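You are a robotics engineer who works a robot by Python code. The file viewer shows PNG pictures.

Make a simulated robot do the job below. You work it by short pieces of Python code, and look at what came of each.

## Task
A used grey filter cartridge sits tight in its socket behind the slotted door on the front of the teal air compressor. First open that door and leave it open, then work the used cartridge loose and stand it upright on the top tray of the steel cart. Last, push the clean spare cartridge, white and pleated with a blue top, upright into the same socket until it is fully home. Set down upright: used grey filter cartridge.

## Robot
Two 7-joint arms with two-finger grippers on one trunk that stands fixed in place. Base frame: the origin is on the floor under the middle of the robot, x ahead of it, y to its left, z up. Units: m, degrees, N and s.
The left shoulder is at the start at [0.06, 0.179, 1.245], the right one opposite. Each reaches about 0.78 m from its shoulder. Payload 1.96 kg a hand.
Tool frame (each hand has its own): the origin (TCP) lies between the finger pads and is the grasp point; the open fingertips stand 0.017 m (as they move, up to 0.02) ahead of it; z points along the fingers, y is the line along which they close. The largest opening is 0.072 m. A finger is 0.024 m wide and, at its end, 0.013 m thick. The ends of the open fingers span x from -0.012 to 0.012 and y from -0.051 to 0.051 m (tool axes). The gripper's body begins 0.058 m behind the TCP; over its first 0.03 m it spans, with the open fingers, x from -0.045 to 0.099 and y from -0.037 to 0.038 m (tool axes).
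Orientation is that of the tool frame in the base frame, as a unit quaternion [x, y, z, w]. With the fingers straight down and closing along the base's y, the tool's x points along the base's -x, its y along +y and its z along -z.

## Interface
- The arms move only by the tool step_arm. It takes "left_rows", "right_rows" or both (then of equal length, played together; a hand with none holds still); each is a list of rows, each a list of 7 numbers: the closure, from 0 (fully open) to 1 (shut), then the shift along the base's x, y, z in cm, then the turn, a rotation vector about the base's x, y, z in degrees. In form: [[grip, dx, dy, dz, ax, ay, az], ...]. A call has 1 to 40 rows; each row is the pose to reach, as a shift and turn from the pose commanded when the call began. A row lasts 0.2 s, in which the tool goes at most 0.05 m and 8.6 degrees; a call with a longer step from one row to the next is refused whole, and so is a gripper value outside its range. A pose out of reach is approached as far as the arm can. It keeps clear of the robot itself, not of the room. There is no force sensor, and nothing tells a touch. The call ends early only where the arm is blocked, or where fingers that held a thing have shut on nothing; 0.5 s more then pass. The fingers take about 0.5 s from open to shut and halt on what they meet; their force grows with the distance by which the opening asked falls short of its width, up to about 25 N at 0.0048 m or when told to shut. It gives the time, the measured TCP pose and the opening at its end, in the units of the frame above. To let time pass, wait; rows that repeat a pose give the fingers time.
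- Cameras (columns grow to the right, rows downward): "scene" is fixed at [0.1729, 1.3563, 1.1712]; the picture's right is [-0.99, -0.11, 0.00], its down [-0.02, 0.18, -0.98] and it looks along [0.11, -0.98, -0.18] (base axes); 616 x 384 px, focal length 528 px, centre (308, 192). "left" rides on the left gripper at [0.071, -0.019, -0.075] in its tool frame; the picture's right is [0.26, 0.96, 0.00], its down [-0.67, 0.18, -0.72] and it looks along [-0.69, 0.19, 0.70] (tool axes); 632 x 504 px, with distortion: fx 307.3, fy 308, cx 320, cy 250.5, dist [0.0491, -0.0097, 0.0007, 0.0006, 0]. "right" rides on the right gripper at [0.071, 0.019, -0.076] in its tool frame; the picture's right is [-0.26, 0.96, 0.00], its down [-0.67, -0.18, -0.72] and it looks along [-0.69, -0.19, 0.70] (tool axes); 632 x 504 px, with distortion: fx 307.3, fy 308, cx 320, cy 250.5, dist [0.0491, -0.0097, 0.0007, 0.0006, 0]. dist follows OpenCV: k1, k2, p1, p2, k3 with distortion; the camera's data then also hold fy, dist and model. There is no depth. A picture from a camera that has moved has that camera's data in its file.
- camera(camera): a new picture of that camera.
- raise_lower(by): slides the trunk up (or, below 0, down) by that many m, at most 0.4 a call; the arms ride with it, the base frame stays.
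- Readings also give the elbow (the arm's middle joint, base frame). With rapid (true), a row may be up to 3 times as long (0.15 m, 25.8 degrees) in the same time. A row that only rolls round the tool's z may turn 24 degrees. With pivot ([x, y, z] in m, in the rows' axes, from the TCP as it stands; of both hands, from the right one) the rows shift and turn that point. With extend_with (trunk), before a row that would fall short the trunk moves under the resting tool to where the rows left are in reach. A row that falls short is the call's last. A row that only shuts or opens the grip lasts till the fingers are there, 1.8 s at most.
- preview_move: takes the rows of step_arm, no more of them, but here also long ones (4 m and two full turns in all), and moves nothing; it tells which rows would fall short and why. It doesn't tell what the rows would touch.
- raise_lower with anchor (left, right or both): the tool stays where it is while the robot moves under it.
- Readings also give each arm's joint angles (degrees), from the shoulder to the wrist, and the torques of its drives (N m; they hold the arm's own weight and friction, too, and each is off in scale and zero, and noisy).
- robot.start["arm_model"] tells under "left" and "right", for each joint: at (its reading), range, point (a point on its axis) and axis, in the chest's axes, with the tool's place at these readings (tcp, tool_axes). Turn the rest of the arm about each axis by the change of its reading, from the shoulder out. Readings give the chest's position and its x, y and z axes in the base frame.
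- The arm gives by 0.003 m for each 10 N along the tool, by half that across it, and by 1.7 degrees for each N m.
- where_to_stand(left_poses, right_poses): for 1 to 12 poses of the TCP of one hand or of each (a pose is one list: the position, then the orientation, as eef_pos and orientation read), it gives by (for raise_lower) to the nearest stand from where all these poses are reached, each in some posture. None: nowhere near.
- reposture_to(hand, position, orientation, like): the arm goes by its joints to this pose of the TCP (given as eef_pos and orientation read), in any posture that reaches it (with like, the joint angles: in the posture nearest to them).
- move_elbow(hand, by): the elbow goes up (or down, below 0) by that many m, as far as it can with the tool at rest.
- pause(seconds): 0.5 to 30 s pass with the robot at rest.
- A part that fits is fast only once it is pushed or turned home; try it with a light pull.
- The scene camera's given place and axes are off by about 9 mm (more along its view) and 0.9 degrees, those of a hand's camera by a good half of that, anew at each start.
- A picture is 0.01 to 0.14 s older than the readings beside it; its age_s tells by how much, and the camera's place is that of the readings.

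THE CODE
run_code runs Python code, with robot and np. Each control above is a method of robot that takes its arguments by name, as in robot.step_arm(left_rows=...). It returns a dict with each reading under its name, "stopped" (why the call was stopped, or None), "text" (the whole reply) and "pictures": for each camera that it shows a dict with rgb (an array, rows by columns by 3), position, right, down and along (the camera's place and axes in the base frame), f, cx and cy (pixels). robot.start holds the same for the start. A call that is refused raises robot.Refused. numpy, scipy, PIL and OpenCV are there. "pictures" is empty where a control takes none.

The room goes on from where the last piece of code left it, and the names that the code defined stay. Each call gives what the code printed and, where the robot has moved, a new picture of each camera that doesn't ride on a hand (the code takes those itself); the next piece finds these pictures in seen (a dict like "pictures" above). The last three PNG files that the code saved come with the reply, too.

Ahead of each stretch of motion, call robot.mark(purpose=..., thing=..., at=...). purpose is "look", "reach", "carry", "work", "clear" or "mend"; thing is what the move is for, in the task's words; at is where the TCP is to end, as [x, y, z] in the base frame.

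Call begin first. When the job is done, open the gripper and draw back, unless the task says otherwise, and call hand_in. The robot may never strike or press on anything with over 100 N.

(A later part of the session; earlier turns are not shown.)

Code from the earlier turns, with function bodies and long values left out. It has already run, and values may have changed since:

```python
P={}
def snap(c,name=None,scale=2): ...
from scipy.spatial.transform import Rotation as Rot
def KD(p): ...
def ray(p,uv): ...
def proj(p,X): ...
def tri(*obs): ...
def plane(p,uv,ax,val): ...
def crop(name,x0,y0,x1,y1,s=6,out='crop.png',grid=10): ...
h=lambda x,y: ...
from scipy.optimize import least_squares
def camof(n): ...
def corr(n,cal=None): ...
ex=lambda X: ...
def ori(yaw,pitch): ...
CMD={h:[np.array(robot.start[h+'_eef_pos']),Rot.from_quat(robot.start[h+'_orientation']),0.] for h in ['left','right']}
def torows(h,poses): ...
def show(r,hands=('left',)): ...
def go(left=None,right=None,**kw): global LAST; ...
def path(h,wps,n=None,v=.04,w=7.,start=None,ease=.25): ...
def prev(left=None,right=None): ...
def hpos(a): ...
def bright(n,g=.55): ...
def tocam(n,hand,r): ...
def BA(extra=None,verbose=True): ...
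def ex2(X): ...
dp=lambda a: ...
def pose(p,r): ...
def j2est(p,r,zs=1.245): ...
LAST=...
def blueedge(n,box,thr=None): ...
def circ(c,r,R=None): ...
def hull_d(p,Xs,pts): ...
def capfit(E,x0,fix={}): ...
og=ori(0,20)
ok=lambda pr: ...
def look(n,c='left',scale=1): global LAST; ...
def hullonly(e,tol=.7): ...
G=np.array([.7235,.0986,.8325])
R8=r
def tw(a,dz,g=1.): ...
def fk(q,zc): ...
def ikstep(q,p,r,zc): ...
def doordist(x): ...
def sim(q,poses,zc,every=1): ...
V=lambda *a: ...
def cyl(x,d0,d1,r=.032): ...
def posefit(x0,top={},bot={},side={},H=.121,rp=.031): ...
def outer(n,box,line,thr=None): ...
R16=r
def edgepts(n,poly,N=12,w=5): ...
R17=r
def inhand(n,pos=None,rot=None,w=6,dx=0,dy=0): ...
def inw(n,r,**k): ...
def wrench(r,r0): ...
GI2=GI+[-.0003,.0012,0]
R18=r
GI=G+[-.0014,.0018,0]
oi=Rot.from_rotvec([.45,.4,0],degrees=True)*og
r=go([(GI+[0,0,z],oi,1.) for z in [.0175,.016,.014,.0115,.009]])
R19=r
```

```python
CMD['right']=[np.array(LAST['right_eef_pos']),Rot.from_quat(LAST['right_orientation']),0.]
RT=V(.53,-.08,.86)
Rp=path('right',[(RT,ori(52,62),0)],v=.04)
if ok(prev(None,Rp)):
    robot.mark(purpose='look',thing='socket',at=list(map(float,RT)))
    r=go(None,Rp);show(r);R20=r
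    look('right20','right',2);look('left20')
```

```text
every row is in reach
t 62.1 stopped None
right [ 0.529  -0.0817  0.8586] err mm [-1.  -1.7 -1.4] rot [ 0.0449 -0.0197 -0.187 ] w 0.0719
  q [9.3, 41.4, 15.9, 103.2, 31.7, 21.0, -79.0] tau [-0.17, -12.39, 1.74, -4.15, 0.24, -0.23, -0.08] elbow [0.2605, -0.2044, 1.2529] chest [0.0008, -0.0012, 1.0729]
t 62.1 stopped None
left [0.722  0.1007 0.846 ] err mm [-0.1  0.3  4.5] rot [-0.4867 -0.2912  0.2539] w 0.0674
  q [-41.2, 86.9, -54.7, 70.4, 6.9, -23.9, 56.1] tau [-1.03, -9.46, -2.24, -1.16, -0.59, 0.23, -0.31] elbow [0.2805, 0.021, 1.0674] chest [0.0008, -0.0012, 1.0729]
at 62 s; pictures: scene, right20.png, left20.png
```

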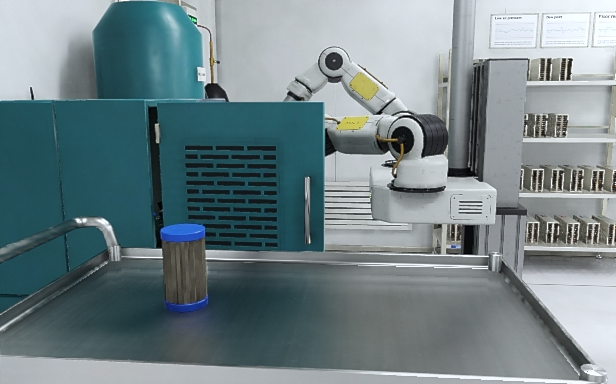

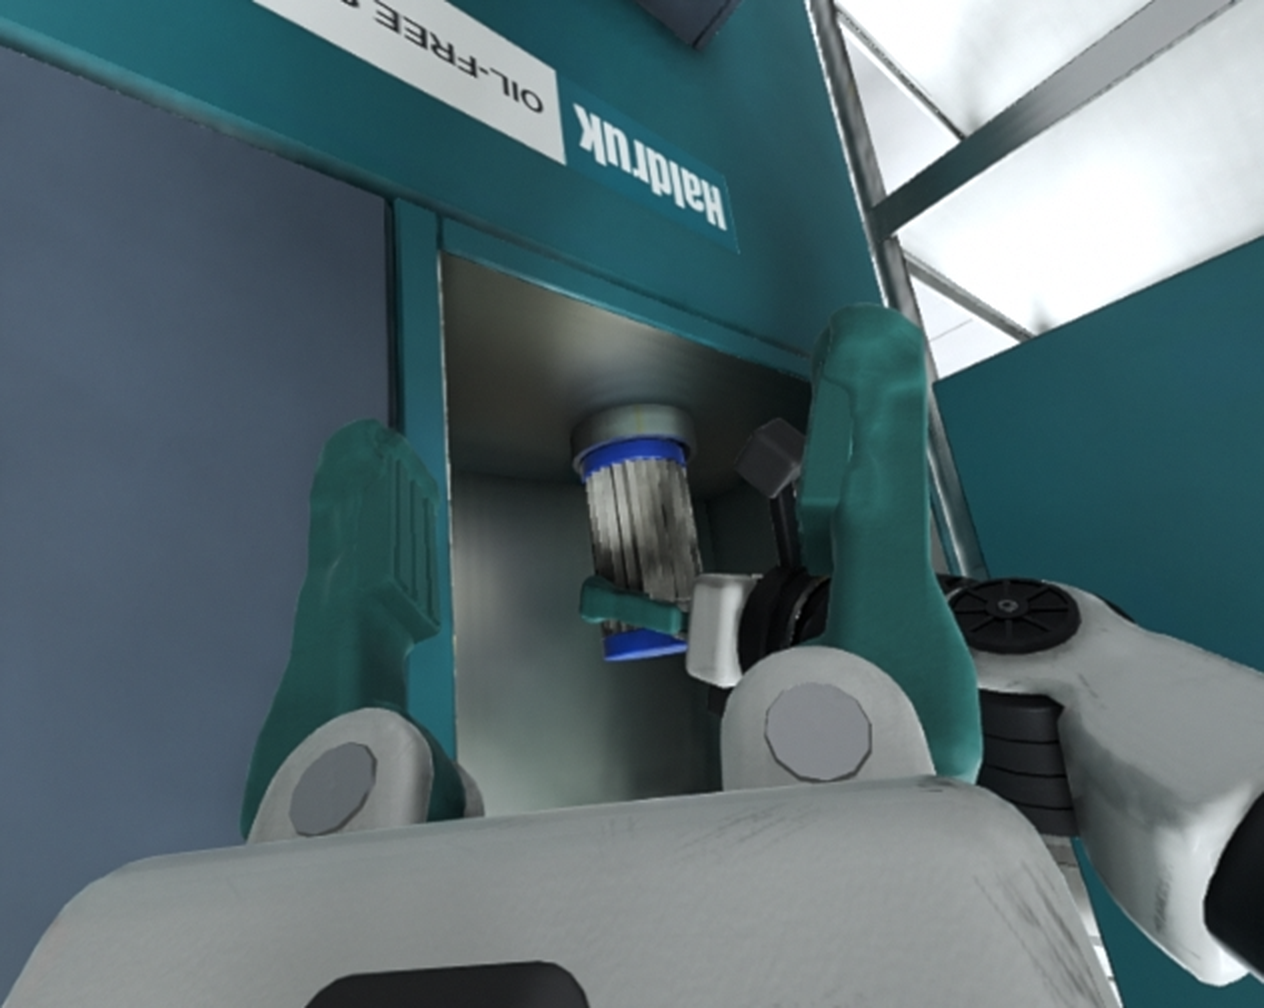

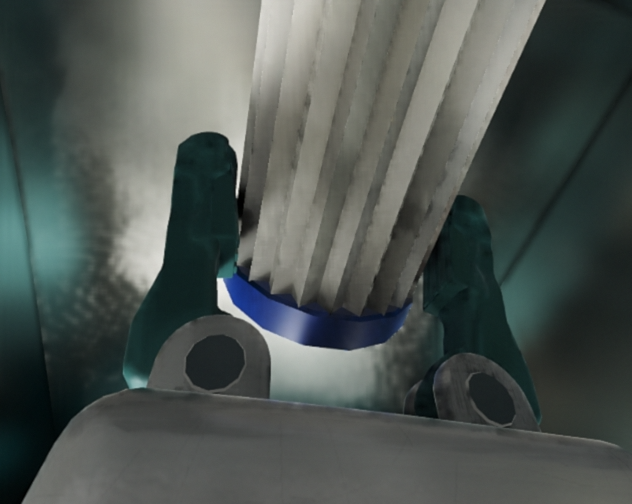

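```python
def avgshot(n,c='right',k=6):
    ps=[robot.camera(camera=c)['pictures'][c] for i in range(k)]
    P[n]=dict(ps[-1]);P[n]['rgb']=np.mean([p['rgb'] for p in ps],0).astype(np.uint8)
avgshot('right20')
crop(bright('right20',.7),275,190,360,265,12,'c1.png',5)
```

```text
at 62 s; pictures: c1.png
```

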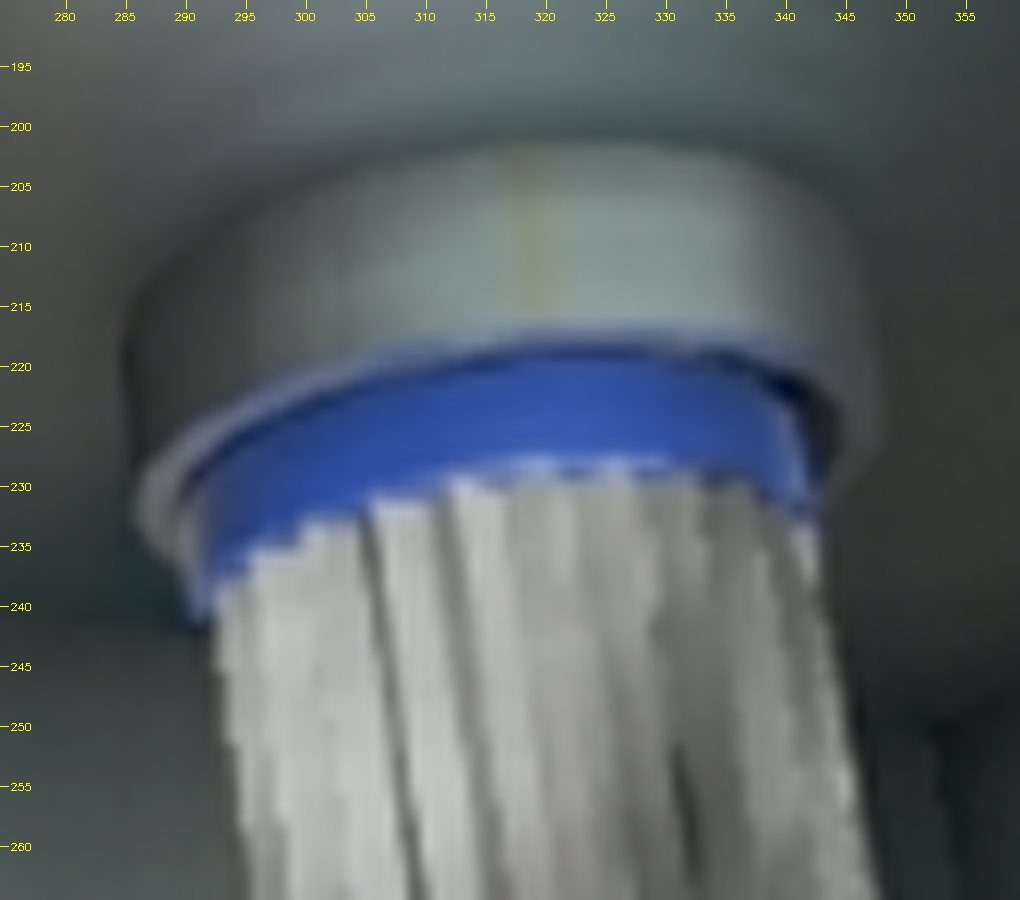

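```python
R20c=corr('right20')
k=lambda x,y:(275+(x+.5)/12-.5,190+(y+.5)/12-.5)
rim_o=np.array([k(*p) for p in [(136,505),(150,470),(200,430),(300,378),(400,346),(550,328),(700,326),(800,345),(865,385),(881,420),(868,460),(150,540)]])
rim_i=np.array([k(*p) for p in [(175,500),(200,462),(300,400),(400,368),(550,346),(700,344),(780,364),(830,400),(841,430)]])
base=np.array([k(*p) for p in [(122,345),(160,275),(300,195),(450,153),(600,141),(750,160),(840,210)]])
s=least_squares(lambda x:np.r_[hull_d(R20c,circ([x[0],x[1],.755],x[2]),rim_o),hull_d(R20c,circ([x[0],x[1],.755],x[3]),rim_i),hull_d(R20c,circ([x[0],x[1],x[4]],x[2]),base)],[.728,.098,.039,.035,.735],x_scale=.01,diff_step=1e-4);SK=s.x;print('socket',SK,np.abs(s.fun).max())
foot=np.array([k(*p) for p in [(186,600),(180,530),(215,475),(300,420),(400,382),(550,358),(700,362),(770,390),(803,430),(818,500)]])
ftop=np.array([k(*p) for p in [(215,570),(300,522),(400,487),(550,460),(700,464),(780,490)]])
s=least_squares(lambda x:np.r_[hull_d(R20c,np.r_[circ([x[0],x[1],.755],x[2]),circ([x[0],x[1],.766],x[2])],foot),hull_d(R20c,circ([x[0],x[1],.766],x[2]),ftop)],[.728,.098,.032],x_scale=.01,diff_step=1e-4);print('foot',s.x,np.abs(s.fun).max(),'offset mm',(s.x[:2]-SK[:2])*1000)
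inw('left20',R20,dx=-6)
```

```text
socket [0.7214 0.0946 0.0387 0.0346 0.7363] 0.38714465627617756
foot [0.7238 0.0945 0.0328] 0.9824225130467426 offset mm [ 2.3653 -0.1968]
left20 top [0.7262 0.0995 0.8693] tilt [-0.7688  0.4315] bottom [0.7253 0.0979 0.7483] rms 0.33
at 62 s; pictures: none, as the robot has not moved
```

```python
robot.mark(purpose='mend',thing='clean spare cartridge',at=list(map(float,GI+[-.002,0,.015])))
oi2=Rot.from_rotvec([.2,.5,0],degrees=True)*oi;GI2=GI+[-.002,-.0002,0]
r=go([(GI+[0,0,.0145],oi,1.),(GI2+[0,0,.0155],oi2,1.)]);R21=r
look('left21');inw('left21',R21,dx=-6)
avgshot('right21');crop(bright('right21',.7),275,190,360,265,12,'c1.png',5)
```

```text
t 63.7 stopped None
left [0.7191 0.099  0.8483] err mm [-1.  -1.2  0.3] rot [0.1405 0.0342 0.2727] w 0.0674
  q [-41.5, 85.3, -54.1, 72.0, 4.9, -23.6, 56.0] tau [0.17, -15.89, -7.2, -2.39, 0.43, -0.71, -0.1] elbow [0.2831, 0.0205, 1.0747] chest [0.0029, -0.0003, 1.0724]
left21 top [0.7236 0.0975 0.8715] tilt [0.0623 1.1419] bottom [0.7211 0.0976 0.7505] rms 0.34
at 64 s; pictures: scene, left21.png, c1.png
```

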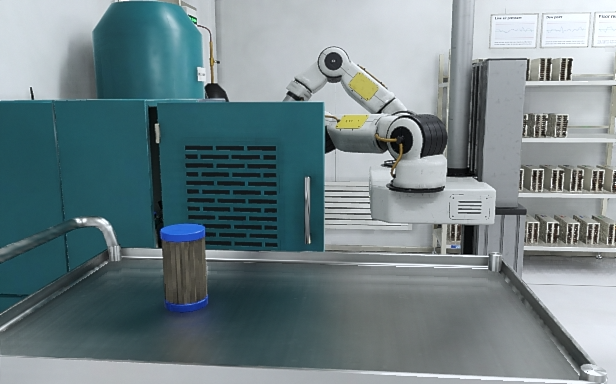

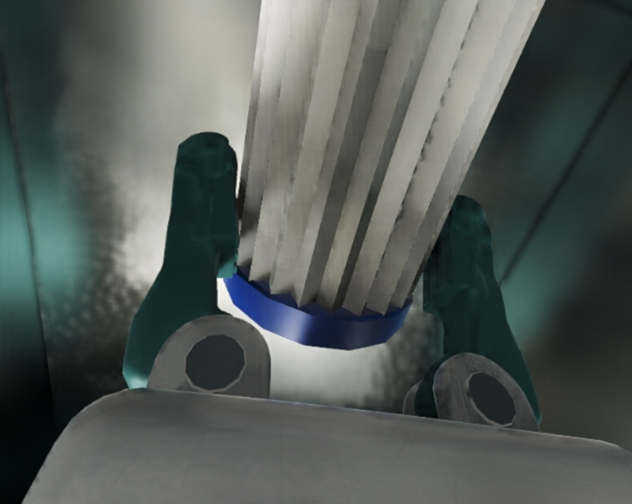

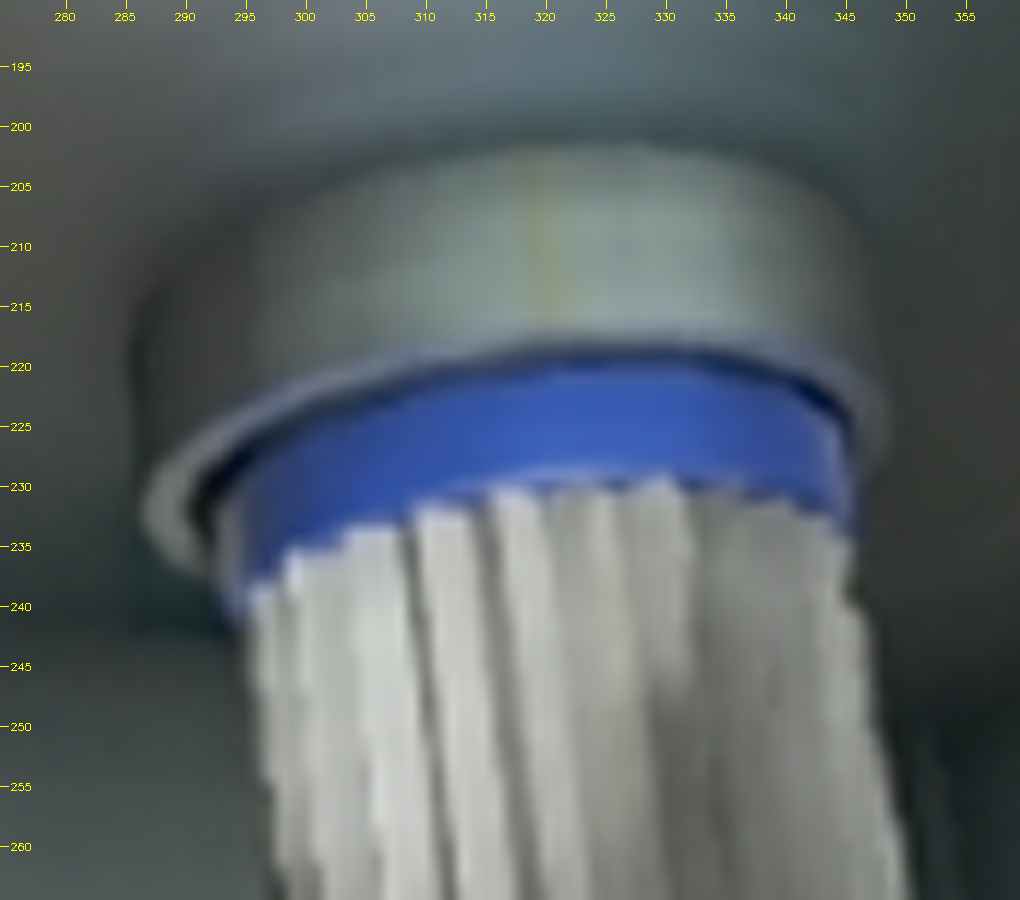

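```python
GI=GI2+[.0006,-.0003,0];oi=oi2
robot.mark(purpose='work',thing='clean spare cartridge',at=list(map(float,GI)))
r=go([(GI+[0,0,z],oi,1.) for z in [.0135,.011,.008]])
if r['left_eef_pos'][2]-CMD['left'][0][2]<.0025:
    r=go([(GI+[0,0,z],oi,1.) for z in [.005,.002,-.001,-.004]])
R22=r
wrench(r,R21['left_joint torques'])
avgshot('right22');crop(bright('right22',.7),275,190,360,265,12,'c1.png',5)
look('left22');inw('left22',R22,dx=-6)
```

```text
t 64.6 stopped None
left [0.7219 0.0996 0.8411] err mm [ 1.2 -0.3  0.6] rot [0.2055 0.0347 0.1783] w 0.0674
  q [-41.2, 86.8, -54.3, 70.7, 6.3, -23.4, 55.6] tau [-0.57, -16.47, -6.91, -2.19, 0.35, -0.82, -0.06] elbow [0.2822, 0.0198, 1.0652] chest [0.0031, -0.0003, 1.0724]
t 65.7 stopped None
left [0.7203 0.1007 0.8338] err mm [-0.4  0.8  5.3] rot [ 0.1113 -0.1243  0.1125] w 0.0674
  q [-41.0, 88.8, -54.7, 69.3, 8.5, -23.5, 55.0] tau [-1.37, -12.19, -3.94, -1.68, -0.06, -0.18, -0.09] elbow [0.2814, 0.0216, 1.0575] chest [0.0011, -0.0001, 1.0734]
wrench [ 2.9199  2.1993  6.3597 -0.0407 -0.0225 -0.1372] res [ 0.004  -0.01    0.0091  0.      0.0003 -0.0001 -0.0003]
force only [3.0494 1.79   6.4788] res [-0.1185 -0.1194  0.0047 -0.0838  0.0263  0.0503  0.0096]
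left22 top [0.7247 0.0992 0.857 ] tilt [0.0148 0.9612] bottom [0.7226 0.0992 0.736 ] rms 0.34
at 66 s; pictures: scene, c1.png, left22.png
```

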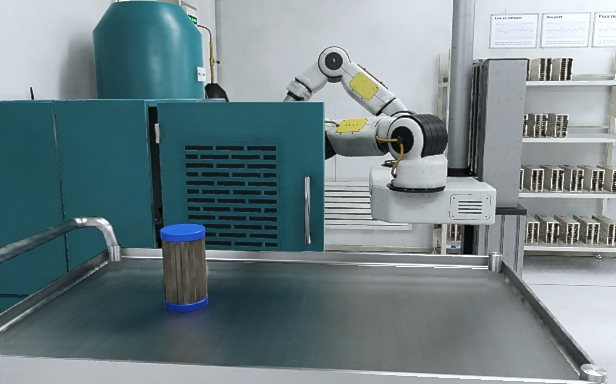

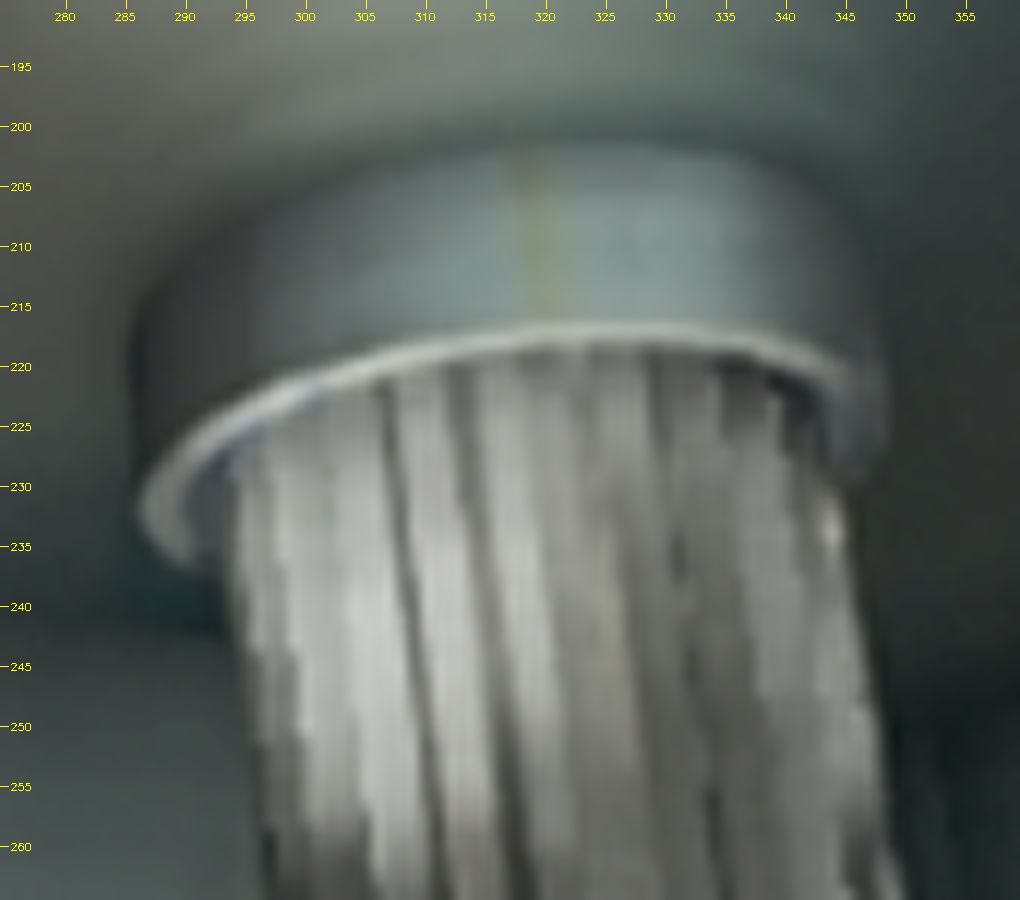

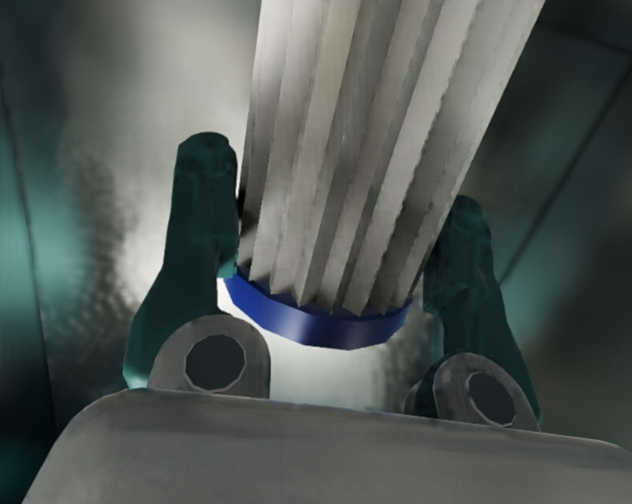

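```python
r=go([(GI+[0,0,z],oi,1.) for z in [-.007,-.010,-.013,-.013]]);R23=r
wrench(r,R21['left_joint torques'])
avgshot('right23');crop(bright('right23',.7),275,190,360,265,12,'c1.png',5)
look('left23');inw('left23',R23,dx=-6)
```

```text
t 66.7 stopped None
left [0.7204 0.1002 0.8291] err mm [-0.3  0.3  9.6] rot [ 0.046  -0.7914  0.203 ] w 0.0672
  q [-40.8, 90.0, -55.1, 68.3, 10.2, -23.7, 54.5] tau [-2.19, -2.46, 2.89, 0.06, -1.16, 1.35, -0.11] elbow [0.2858, 0.0253, 1.0572] chest [-0.0016, -0.0004, 1.0725]
wrench [-0.5154  3.8183 25.7182 -0.0668  0.1018 -0.1465] res [-0.0042  0.0108 -0.0099 -0.     -0.0002  0.0001  0.0003]
force only [-0.3875  3.4424 25.527 ] res [-0.0961 -0.0008 -0.0068 -0.055   0.0349  0.0297 -0.0113]
left23 top [0.7259 0.0987 0.854 ] tilt [0.0944 1.0008] bottom [0.7238 0.0989 0.7331] rms 0.32
at 67 s; pictures: scene, c1.png, left23.png
```

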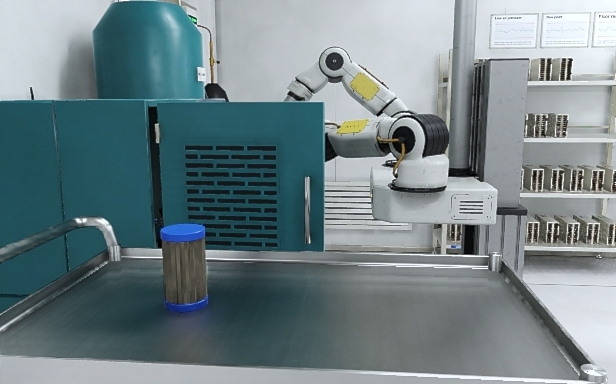

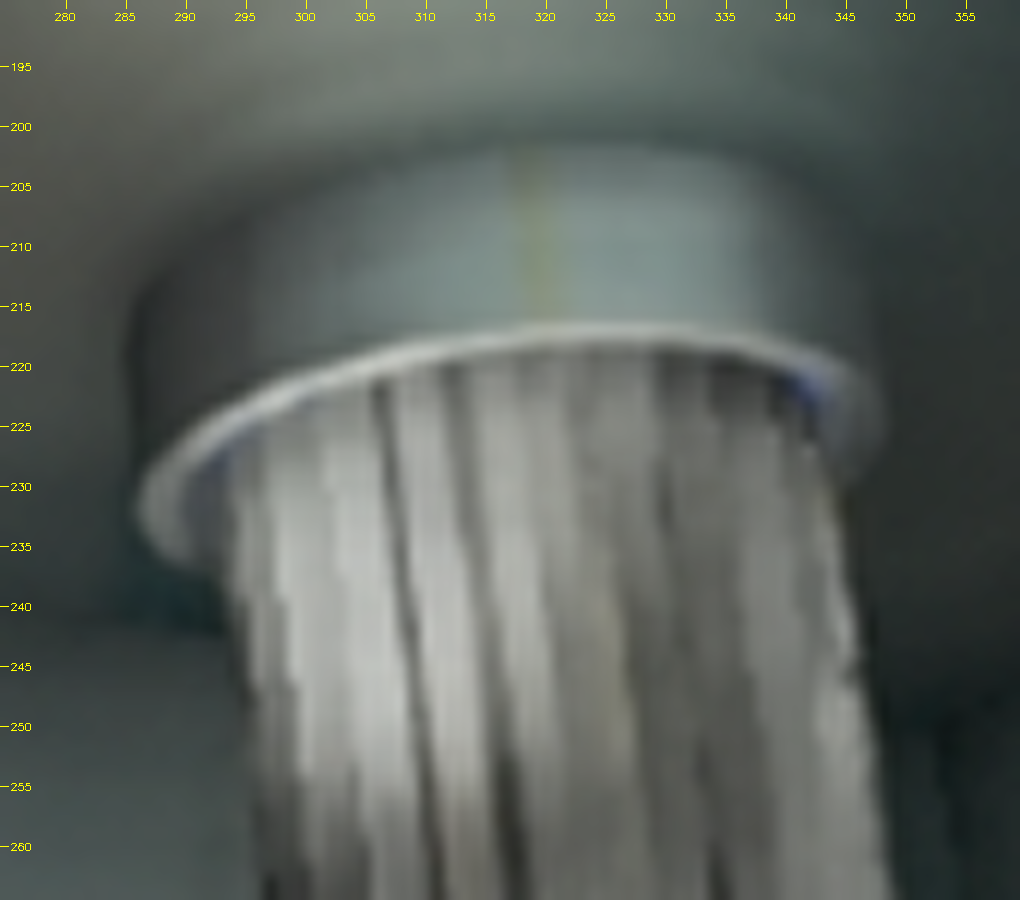

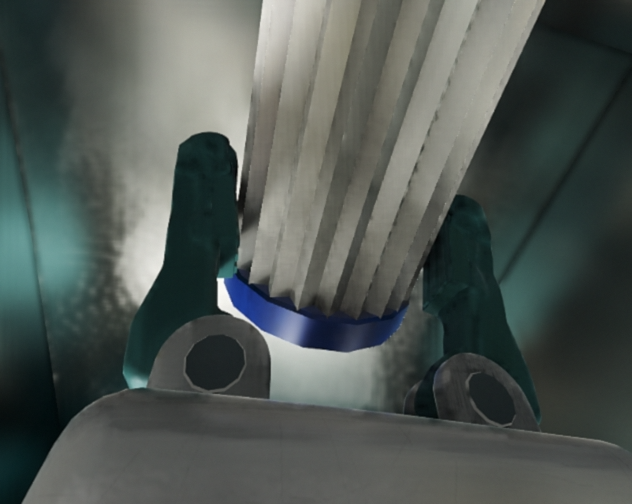

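```python
r=go([(GI+[0,0,z],oi,1.) for z in [-.008,-.003,.0015]]);R24=r
wrench(r,R21['left_joint torques'])
avgshot('right24');crop(bright('right24',.7),275,190,360,265,12,'c1.png',5)
look('left24');inw('left24',R24,dx=-6)
def hgt(n):
    a=edgepts(n,[(305,219.3),(315,217.5),(328,217)],5,1.8)
    im=P[n]['rgb'].astype(float);b=im[...,2]-.5*(im[...,0]+im[...,1]);t=[]
    for x in range(308,336):
        c=b[312:340,x];i=np.where(c>.5*c.max())[0][-1];t.append(312+i+(c[i]-.5*c.max())/(c[i]-c[i+1]))
    g=im.mean(2);rr=[]
    for x in range(312,332):
        c=g[214:220,x];w=np.maximum(c-np.sort(c)[2],0);rr.append(214+(w*np.arange(6)).sum()/w.sum())
    return np.mean(t),np.mean(rr),np.mean(t)-np.mean(rr)
for n in ['right20','right21','right22','right23','right24']: print(n,hgt(n))
```

```text
t 67.8 stopped None
left [0.7206 0.1003 0.8358] err mm [-0.1  0.4  1.8] rot [0.1115 0.1295 0.1139] w 0.067
  q [-40.9, 87.7, -54.0, 69.9, 7.5, -23.5, 54.7] tau [-0.54, -15.59, -7.05, -2.33, 0.46, -0.72, -0.1] elbow [0.2845, 0.0225, 1.0647] chest [0.0026, -0.0003, 1.0725]
wrench [ 2.452   0.9933 -0.0975 -0.0884  0.2344 -0.213 ] res [-0.0778  0.1902 -0.1743 -0.     -0.005   0.0009  0.0051]
force only [ 2.6451  0.4826 -0.6579] res [-0.1865  0.265  -0.1201 -0.0614  0.0695  0.0267 -0.    ]
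left24 top [0.7265 0.0988 0.861 ] tilt [0.1215 1.4872] bottom [0.7233 0.0991 0.74  ] rms 0.36
right20 (np.float64(328.21164742635113), np.float64(215.01131296525017), np.float64(113.20033446110097))
right21 (np.float64(329.71776383528913), np.float64(215.02912270569715), np.float64(114.68864112959199))
right22 (np.float64(316.1935314925133), np.float64(217.277271811292), np.float64(98.91625968122128))
right23 (np.float64(315.8053303558922), np.float64(217.2421645269268), np.float64(98.56316582896537))
right24 (np.float64(319.6462841087005), np.float64(217.21474304526137), np.float64(102.43154106343914))
at 68 s; pictures: scene, c1.png, left24.png
```

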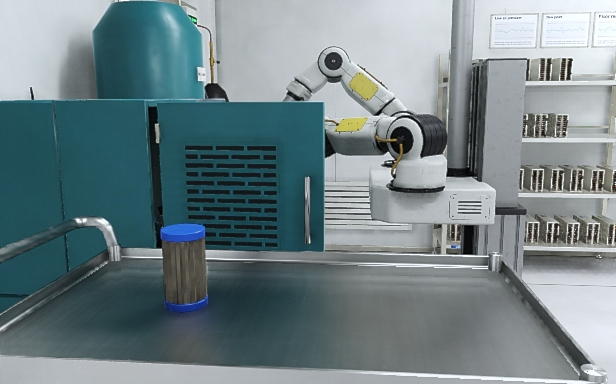

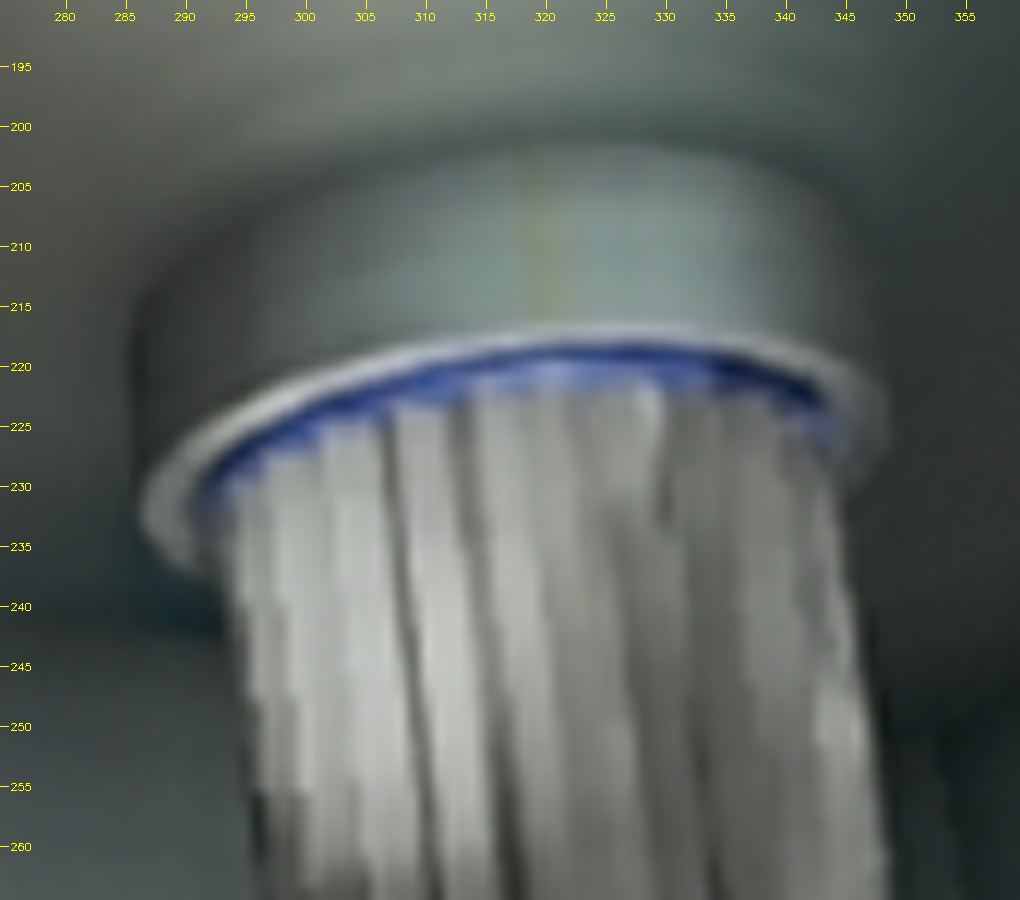

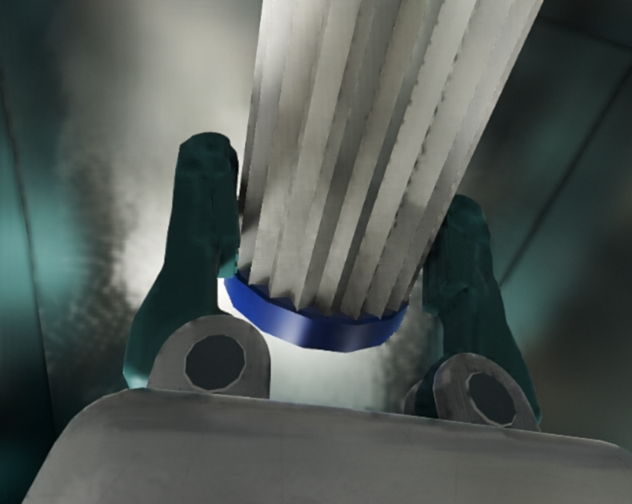

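```python
robot.mark(purpose='work',thing='clean spare cartridge',at=list(map(float,GI)))
GI3=GI+[-.0007,-.0005,0]
r=go([(GI+[0,0,.007],oi,1.)]+[(GI3+[0,0,z],oi,1.) for z in [.016,.026,.034,.034,.026,.019,.0145]]);R25=r
avgshot('right25');crop(bright('right25',.7),275,190,360,265,12,'c1.png',5)
look('left25');inw('left25',R25,dx=-8);inhand('left25',dx=-8);print(hgt('right25'))
```

```text
t 69.7 stopped None
left [0.7199 0.0997 0.8467] err mm [-0.1  0.3 -0.3] rot [0.2346 0.1931 0.3384] w 0.067
  q [-41.8, 85.9, -54.5, 71.8, 5.1, -23.5, 56.6] tau [-0.52, -16.57, -6.99, -2.04, 0.33, -0.68, -0.07] elbow [0.2785, 0.0179, 1.0734] chest [0.0028, -0.0002, 1.073]
left25 top [0.7258 0.0982 0.8719] tilt [0.2419 1.5778] bottom [0.7225 0.0987 0.7509] rms 0.35
top [0.7289 0.0974 0.8578] tilt [-0.6393  0.4969] bottom [0.7279 0.0961 0.7368] rms 0.35
(np.float64(330.2875519573081), np.float64(215.0105450569592), np.float64(115.27700690034891))
at 70 s; pictures: scene, c1.png, left25.png
```

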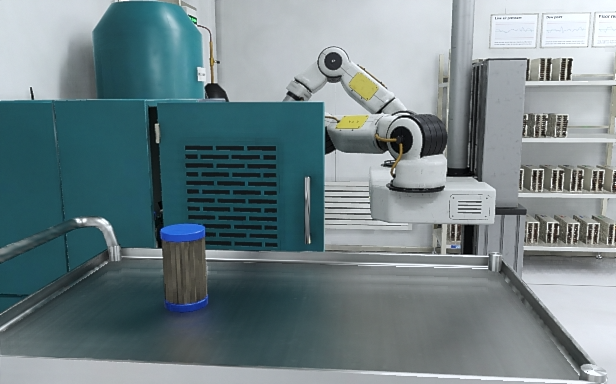

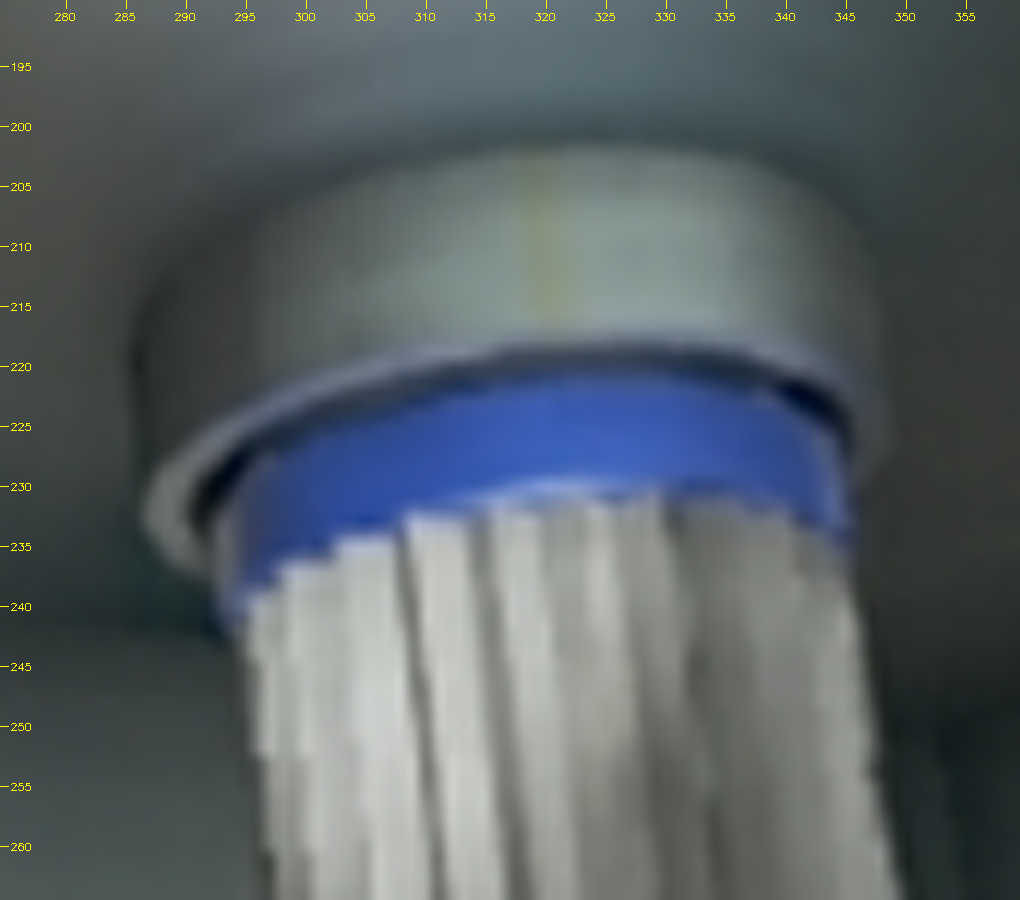

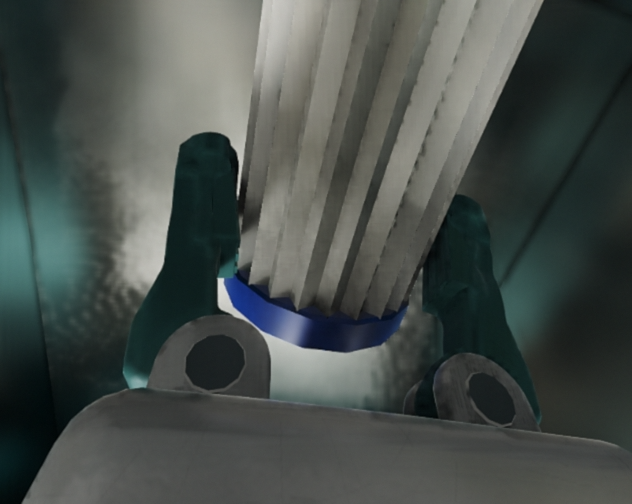

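```python
GI=GI3+[.0001,-.0006,0]
r=go([(GI+[0,0,z],oi,1.) for z in [.012,.009,.005]])
if r['left_eef_pos'][2]-CMD['left'][0][2]<.003:
    r=go([(GI+[0,0,z],oi,1.) for z in [.001,-.003,-.007,-.011,-.0145,-.0145]])
R26=r
wrench(r,R25['left_joint torques'])
avgshot('right26');crop(bright('right26',.7),275,190,360,265,12,'c1.png',5)
look('left26');inw('left26',R26,dx=-10,dy=2);inhand('left26',dx=-10,dy=2);print(hgt('right26'))
```

```text
t 70.8 stopped None
left [0.7204 0.1003 0.8378] err mm [0.3 1.5 0.3] rot [0.2346 0.1931 0.3384] w 0.067
  q [-41.6, 87.5, -54.7, 70.7, 6.8, -23.6, 56.1] tau [-0.65, -15.84, -6.89, -2.1, 0.46, -0.81, -0.1] elbow [0.2814, 0.0177, 1.0633] chest [0.0028, -0.0002, 1.073]
t 72.3 stopped None
left [0.7179 0.0998 0.8279] err mm [-2.2  1.   9.9] rot [ 0.0754 -0.7923  0.3623] w 0.0659
  q [-41.3, 90.7, -55.7, 68.3, 10.7, -23.6, 54.9] tau [-2.14, -4.0, 2.01, -0.3, -1.03, 1.02, -0.12] elbow [0.2811, 0.0204, 1.0495] chest [0.0012, 0.0005, 1.0727]
wrench [-4.5992  3.1062 25.9961 -0.1082  0.6298 -0.1246] res [-0.0387  0.1009 -0.0913 -0.     -0.0023  0.0007  0.0026]
force only [-4.3111  3.0301 24.2518] res [ 0.0575  0.5884  0.0365  0.0691  0.0924 -0.0777 -0.0512]
left26 top [0.7253 0.0984 0.8556] tilt [0.0529 1.2006] bottom [0.7227 0.0985 0.7346] rms 0.35
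top [0.7308 0.0975 0.8602] tilt [-0.6647  1.0974] bottom [0.7285 0.0961 0.7392] rms 0.35
(np.float64(315.8590297013022), np.float64(217.20105774529446), np.float64(98.65797195600771))
at 72 s; pictures: scene, c1.png, left26.png
```

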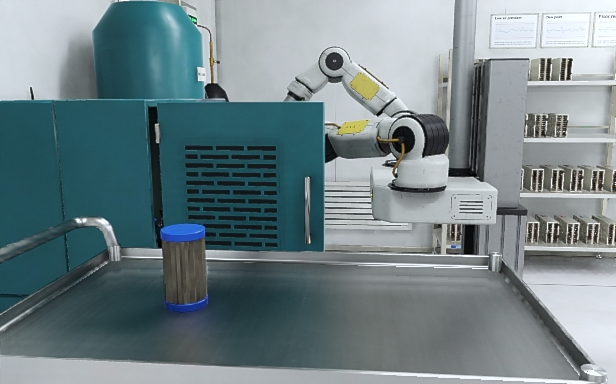

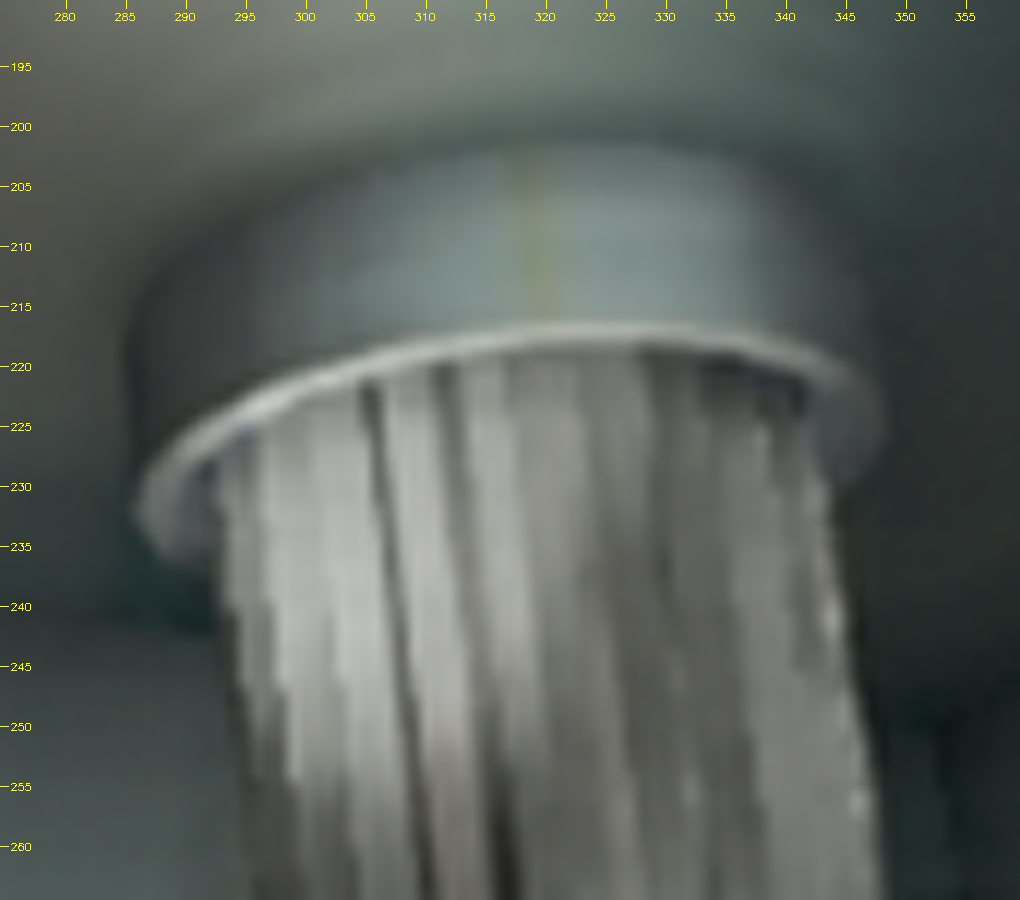

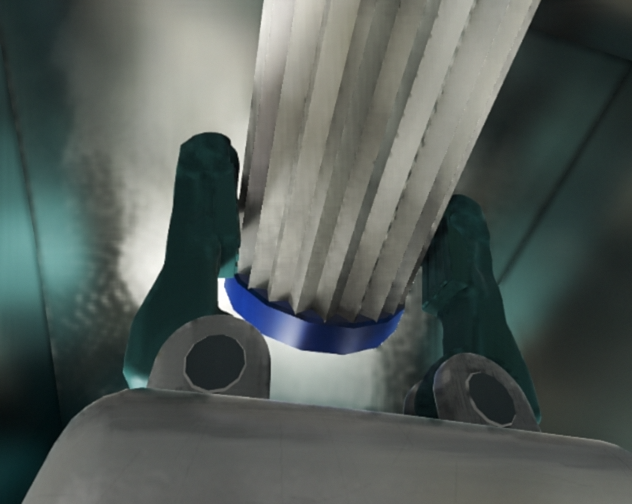

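```python
GN=GI+[-.0018,.0003,0]
r=go([(GN+[0,0,z],oi,1.) for z in [-.011,-.008,-.0058,-.0043]]);R27=r
wrench(r,R25['left_joint torques'])
avgshot('right27');crop(bright('right27',.7),275,190,360,265,12,'c1.png',5)
look('left27');inw('left27',R27,dx=-10,dy=2);inhand('left27',dx=-10,dy=2);print(hgt('right27'))
```

```text
t 73.7 stopped None
left [0.7187 0.1013 0.8276] err mm [ 0.4  2.2 -0.6] rot [ 0.0463 -0.1248  0.2068] w 0.0659
  q [-41.7, 89.3, -55.0, 70.1, 9.4, -24.2, 55.1] tau [-0.33, -15.79, -7.01, -2.03, 0.43, -0.81, -0.05] elbow [0.2818, 0.0199, 1.0567] chest [0.0031, -0.0004, 1.0722]
wrench [-1.1992 -0.3447  2.0983  0.0247  0.5516  0.0374] res [-0.0914  0.2321 -0.2066 -0.     -0.0053  0.0014  0.0059]
force only [-1.008   0.0131  0.307 ] res [ 0.12    0.7978  0.0246  0.1322  0.0969 -0.1201  0.02  ]
left27 top [0.7262 0.0999 0.8554] tilt [0.0338 1.2638] bottom [0.7235 0.1    0.7345] rms 0.41
top [0.7306 0.0975 0.8604] tilt [-0.6585  0.4907] bottom [0.7296 0.0961 0.7395] rms 0.41
(np.float64(316.96063389202715), np.float64(217.31615829273127), np.float64(99.64447559929587))
at 74 s; pictures: scene, c1.png, left27.png
```

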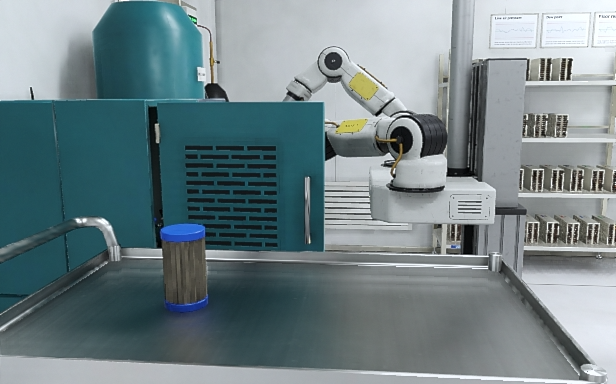

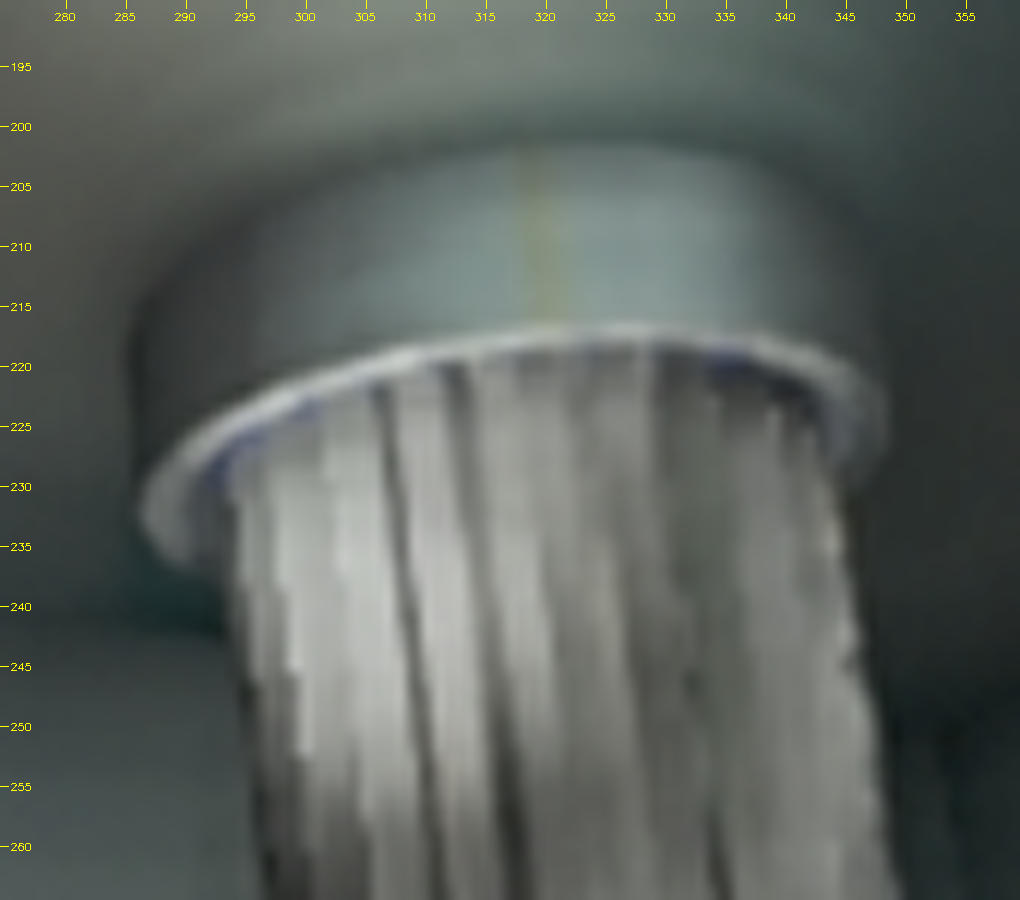

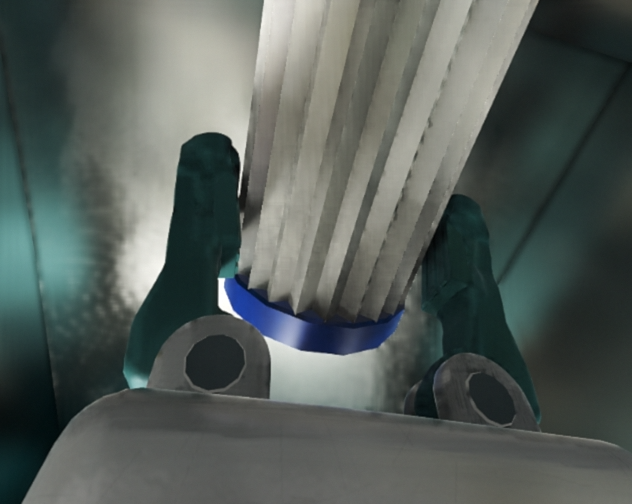

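```python
r=go([(GN+[0,0,z],oi,1.) for z in [-.0036,-.003]]);R28=r
wrench(r,R25['left_joint torques'])
avgshot('right28');crop(bright('right28',.7),275,190,360,265,12,'c1.png',5)
look('left28');inw('left28',R28,dx=-10,dy=2);inhand('left28',dx=-10,dy=2);print(hgt('right28'))
```

```text
t 74.5 stopped None
left [0.7194 0.0995 0.8301] err mm [1.1 0.4 0.6] rot [ 0.0463 -0.1248  0.2068] w 0.0659
  q [-41.7, 89.2, -55.0, 70.0, 9.3, -24.0, 55.1] tau [-0.36, -16.48, -6.95, -2.09, 0.38, -0.72, -0.06] elbow [0.2802, 0.0193, 1.058] chest [0.0031, -0.0003, 1.0722]
wrench [-0.8682 -0.1102  0.7388  0.0082  0.1752 -0.0055] res [ 0.0142 -0.0361  0.0322  0.      0.0009 -0.0002 -0.0009]
force only [-0.8005 -0.0467  0.1699] res [ 0.0664  0.1343  0.1139  0.0331  0.0407 -0.0336  0.01  ]
left28 top [0.7269 0.0981 0.8579] tilt [0.0411 1.2587] bottom [0.7242 0.0982 0.737 ] rms 0.41
top [0.7306 0.0975 0.8604] tilt [-0.6512  0.4857] bottom [0.7296 0.0961 0.7395] rms 0.41
(np.float64(317.9385501454522), np.float64(217.25229923206226), np.float64(100.68625091338996))
at 75 s; pictures: scene, c1.png, left28.png
```

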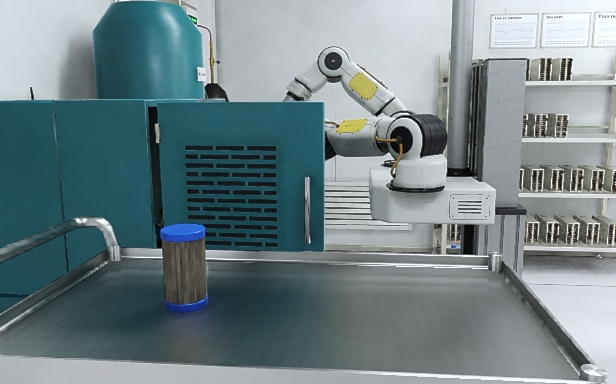

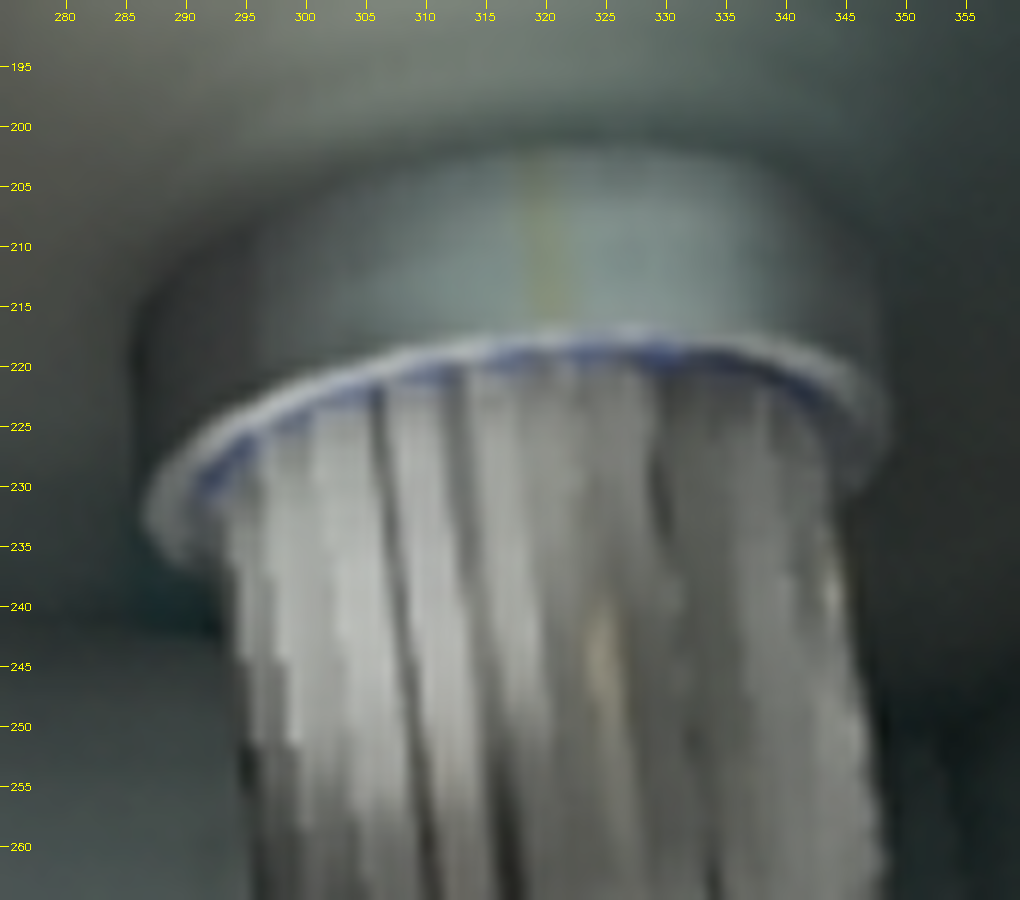

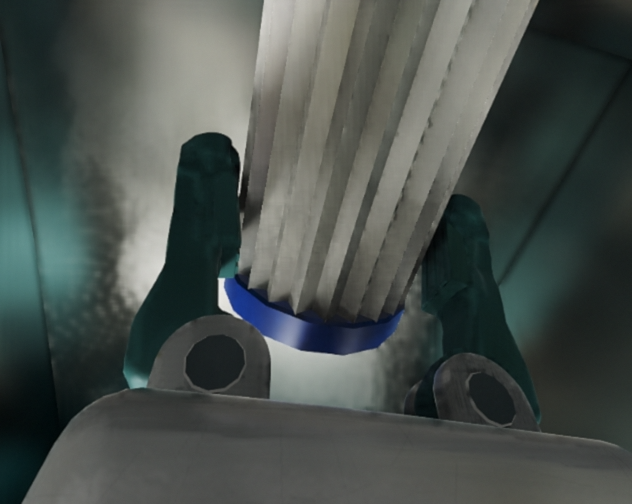

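```python
GI=GN+[-.0004,-.0008,-.005]   # TCP with the spare just on the socket floor
def pz(z): return (GI+[0,0,z],Rot.from_rotvec([0,max(0,-z)*85,0],degrees=True)*oi,1.)
def check(n,r,dx=-10,dy=2):
    wrench(r,R25['left_joint torques'])
    avgshot('right%d'%n);crop(bright('right%d'%n,.7),275,190,360,265,10,'c%d.png'%n,5)
    P['left%d'%n]=robot.camera(camera='left')['pictures']['left'];inw('left%d'%n,r,dx=dx,dy=dy);inhand('left%d'%n,dx=dx,dy=dy);v=hgt('right%d'%n);print('height px',np.round(v,2));return v[2]
robot.mark(purpose='work',thing='clean spare cartridge',at=list(map(float,GI)))
r=go([pz(z) for z in [.007,.018,.036,.056,.07,.07,.056,.038,.025,.018]]);R29=r
check(29,r)
```

```text
t 77.0 stopped None
left [0.718  0.0993 0.847 ] err mm [0.1 1.  1.5] rot [0.0461 0.0346 0.2077] w 0.0659
  q [-42.1, 86.2, -54.6, 72.2, 6.0, -24.1, 56.1] tau [-0.08, -15.35, -6.93, -2.54, 0.44, -0.72, -0.1] elbow [0.2779, 0.0184, 1.0719] chest [0.0033, -0.0004, 1.0737]
wrench [-6.3011  0.2275  4.7142 -0.1147  0.7424 -0.1896] res [-0.0944  0.2356 -0.2074 -0.     -0.0062  0.0009  0.0061]
force only [-6.2365  0.0063  2.7649] res [-0.0457  0.7697 -0.0226  0.0827  0.1381 -0.0735 -0.03  ]
left29 top [0.7255 0.0979 0.8748] tilt [0.0542 1.3948] bottom [0.7226 0.098  0.7538] rms 0.41
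top [0.7306 0.0975 0.8604] tilt [-0.6377  0.4623] bottom [0.7296 0.0961 0.7394] rms 0.41
height px [331.9  215.23 116.66]
at 77 s; pictures: scene, c29.png
```

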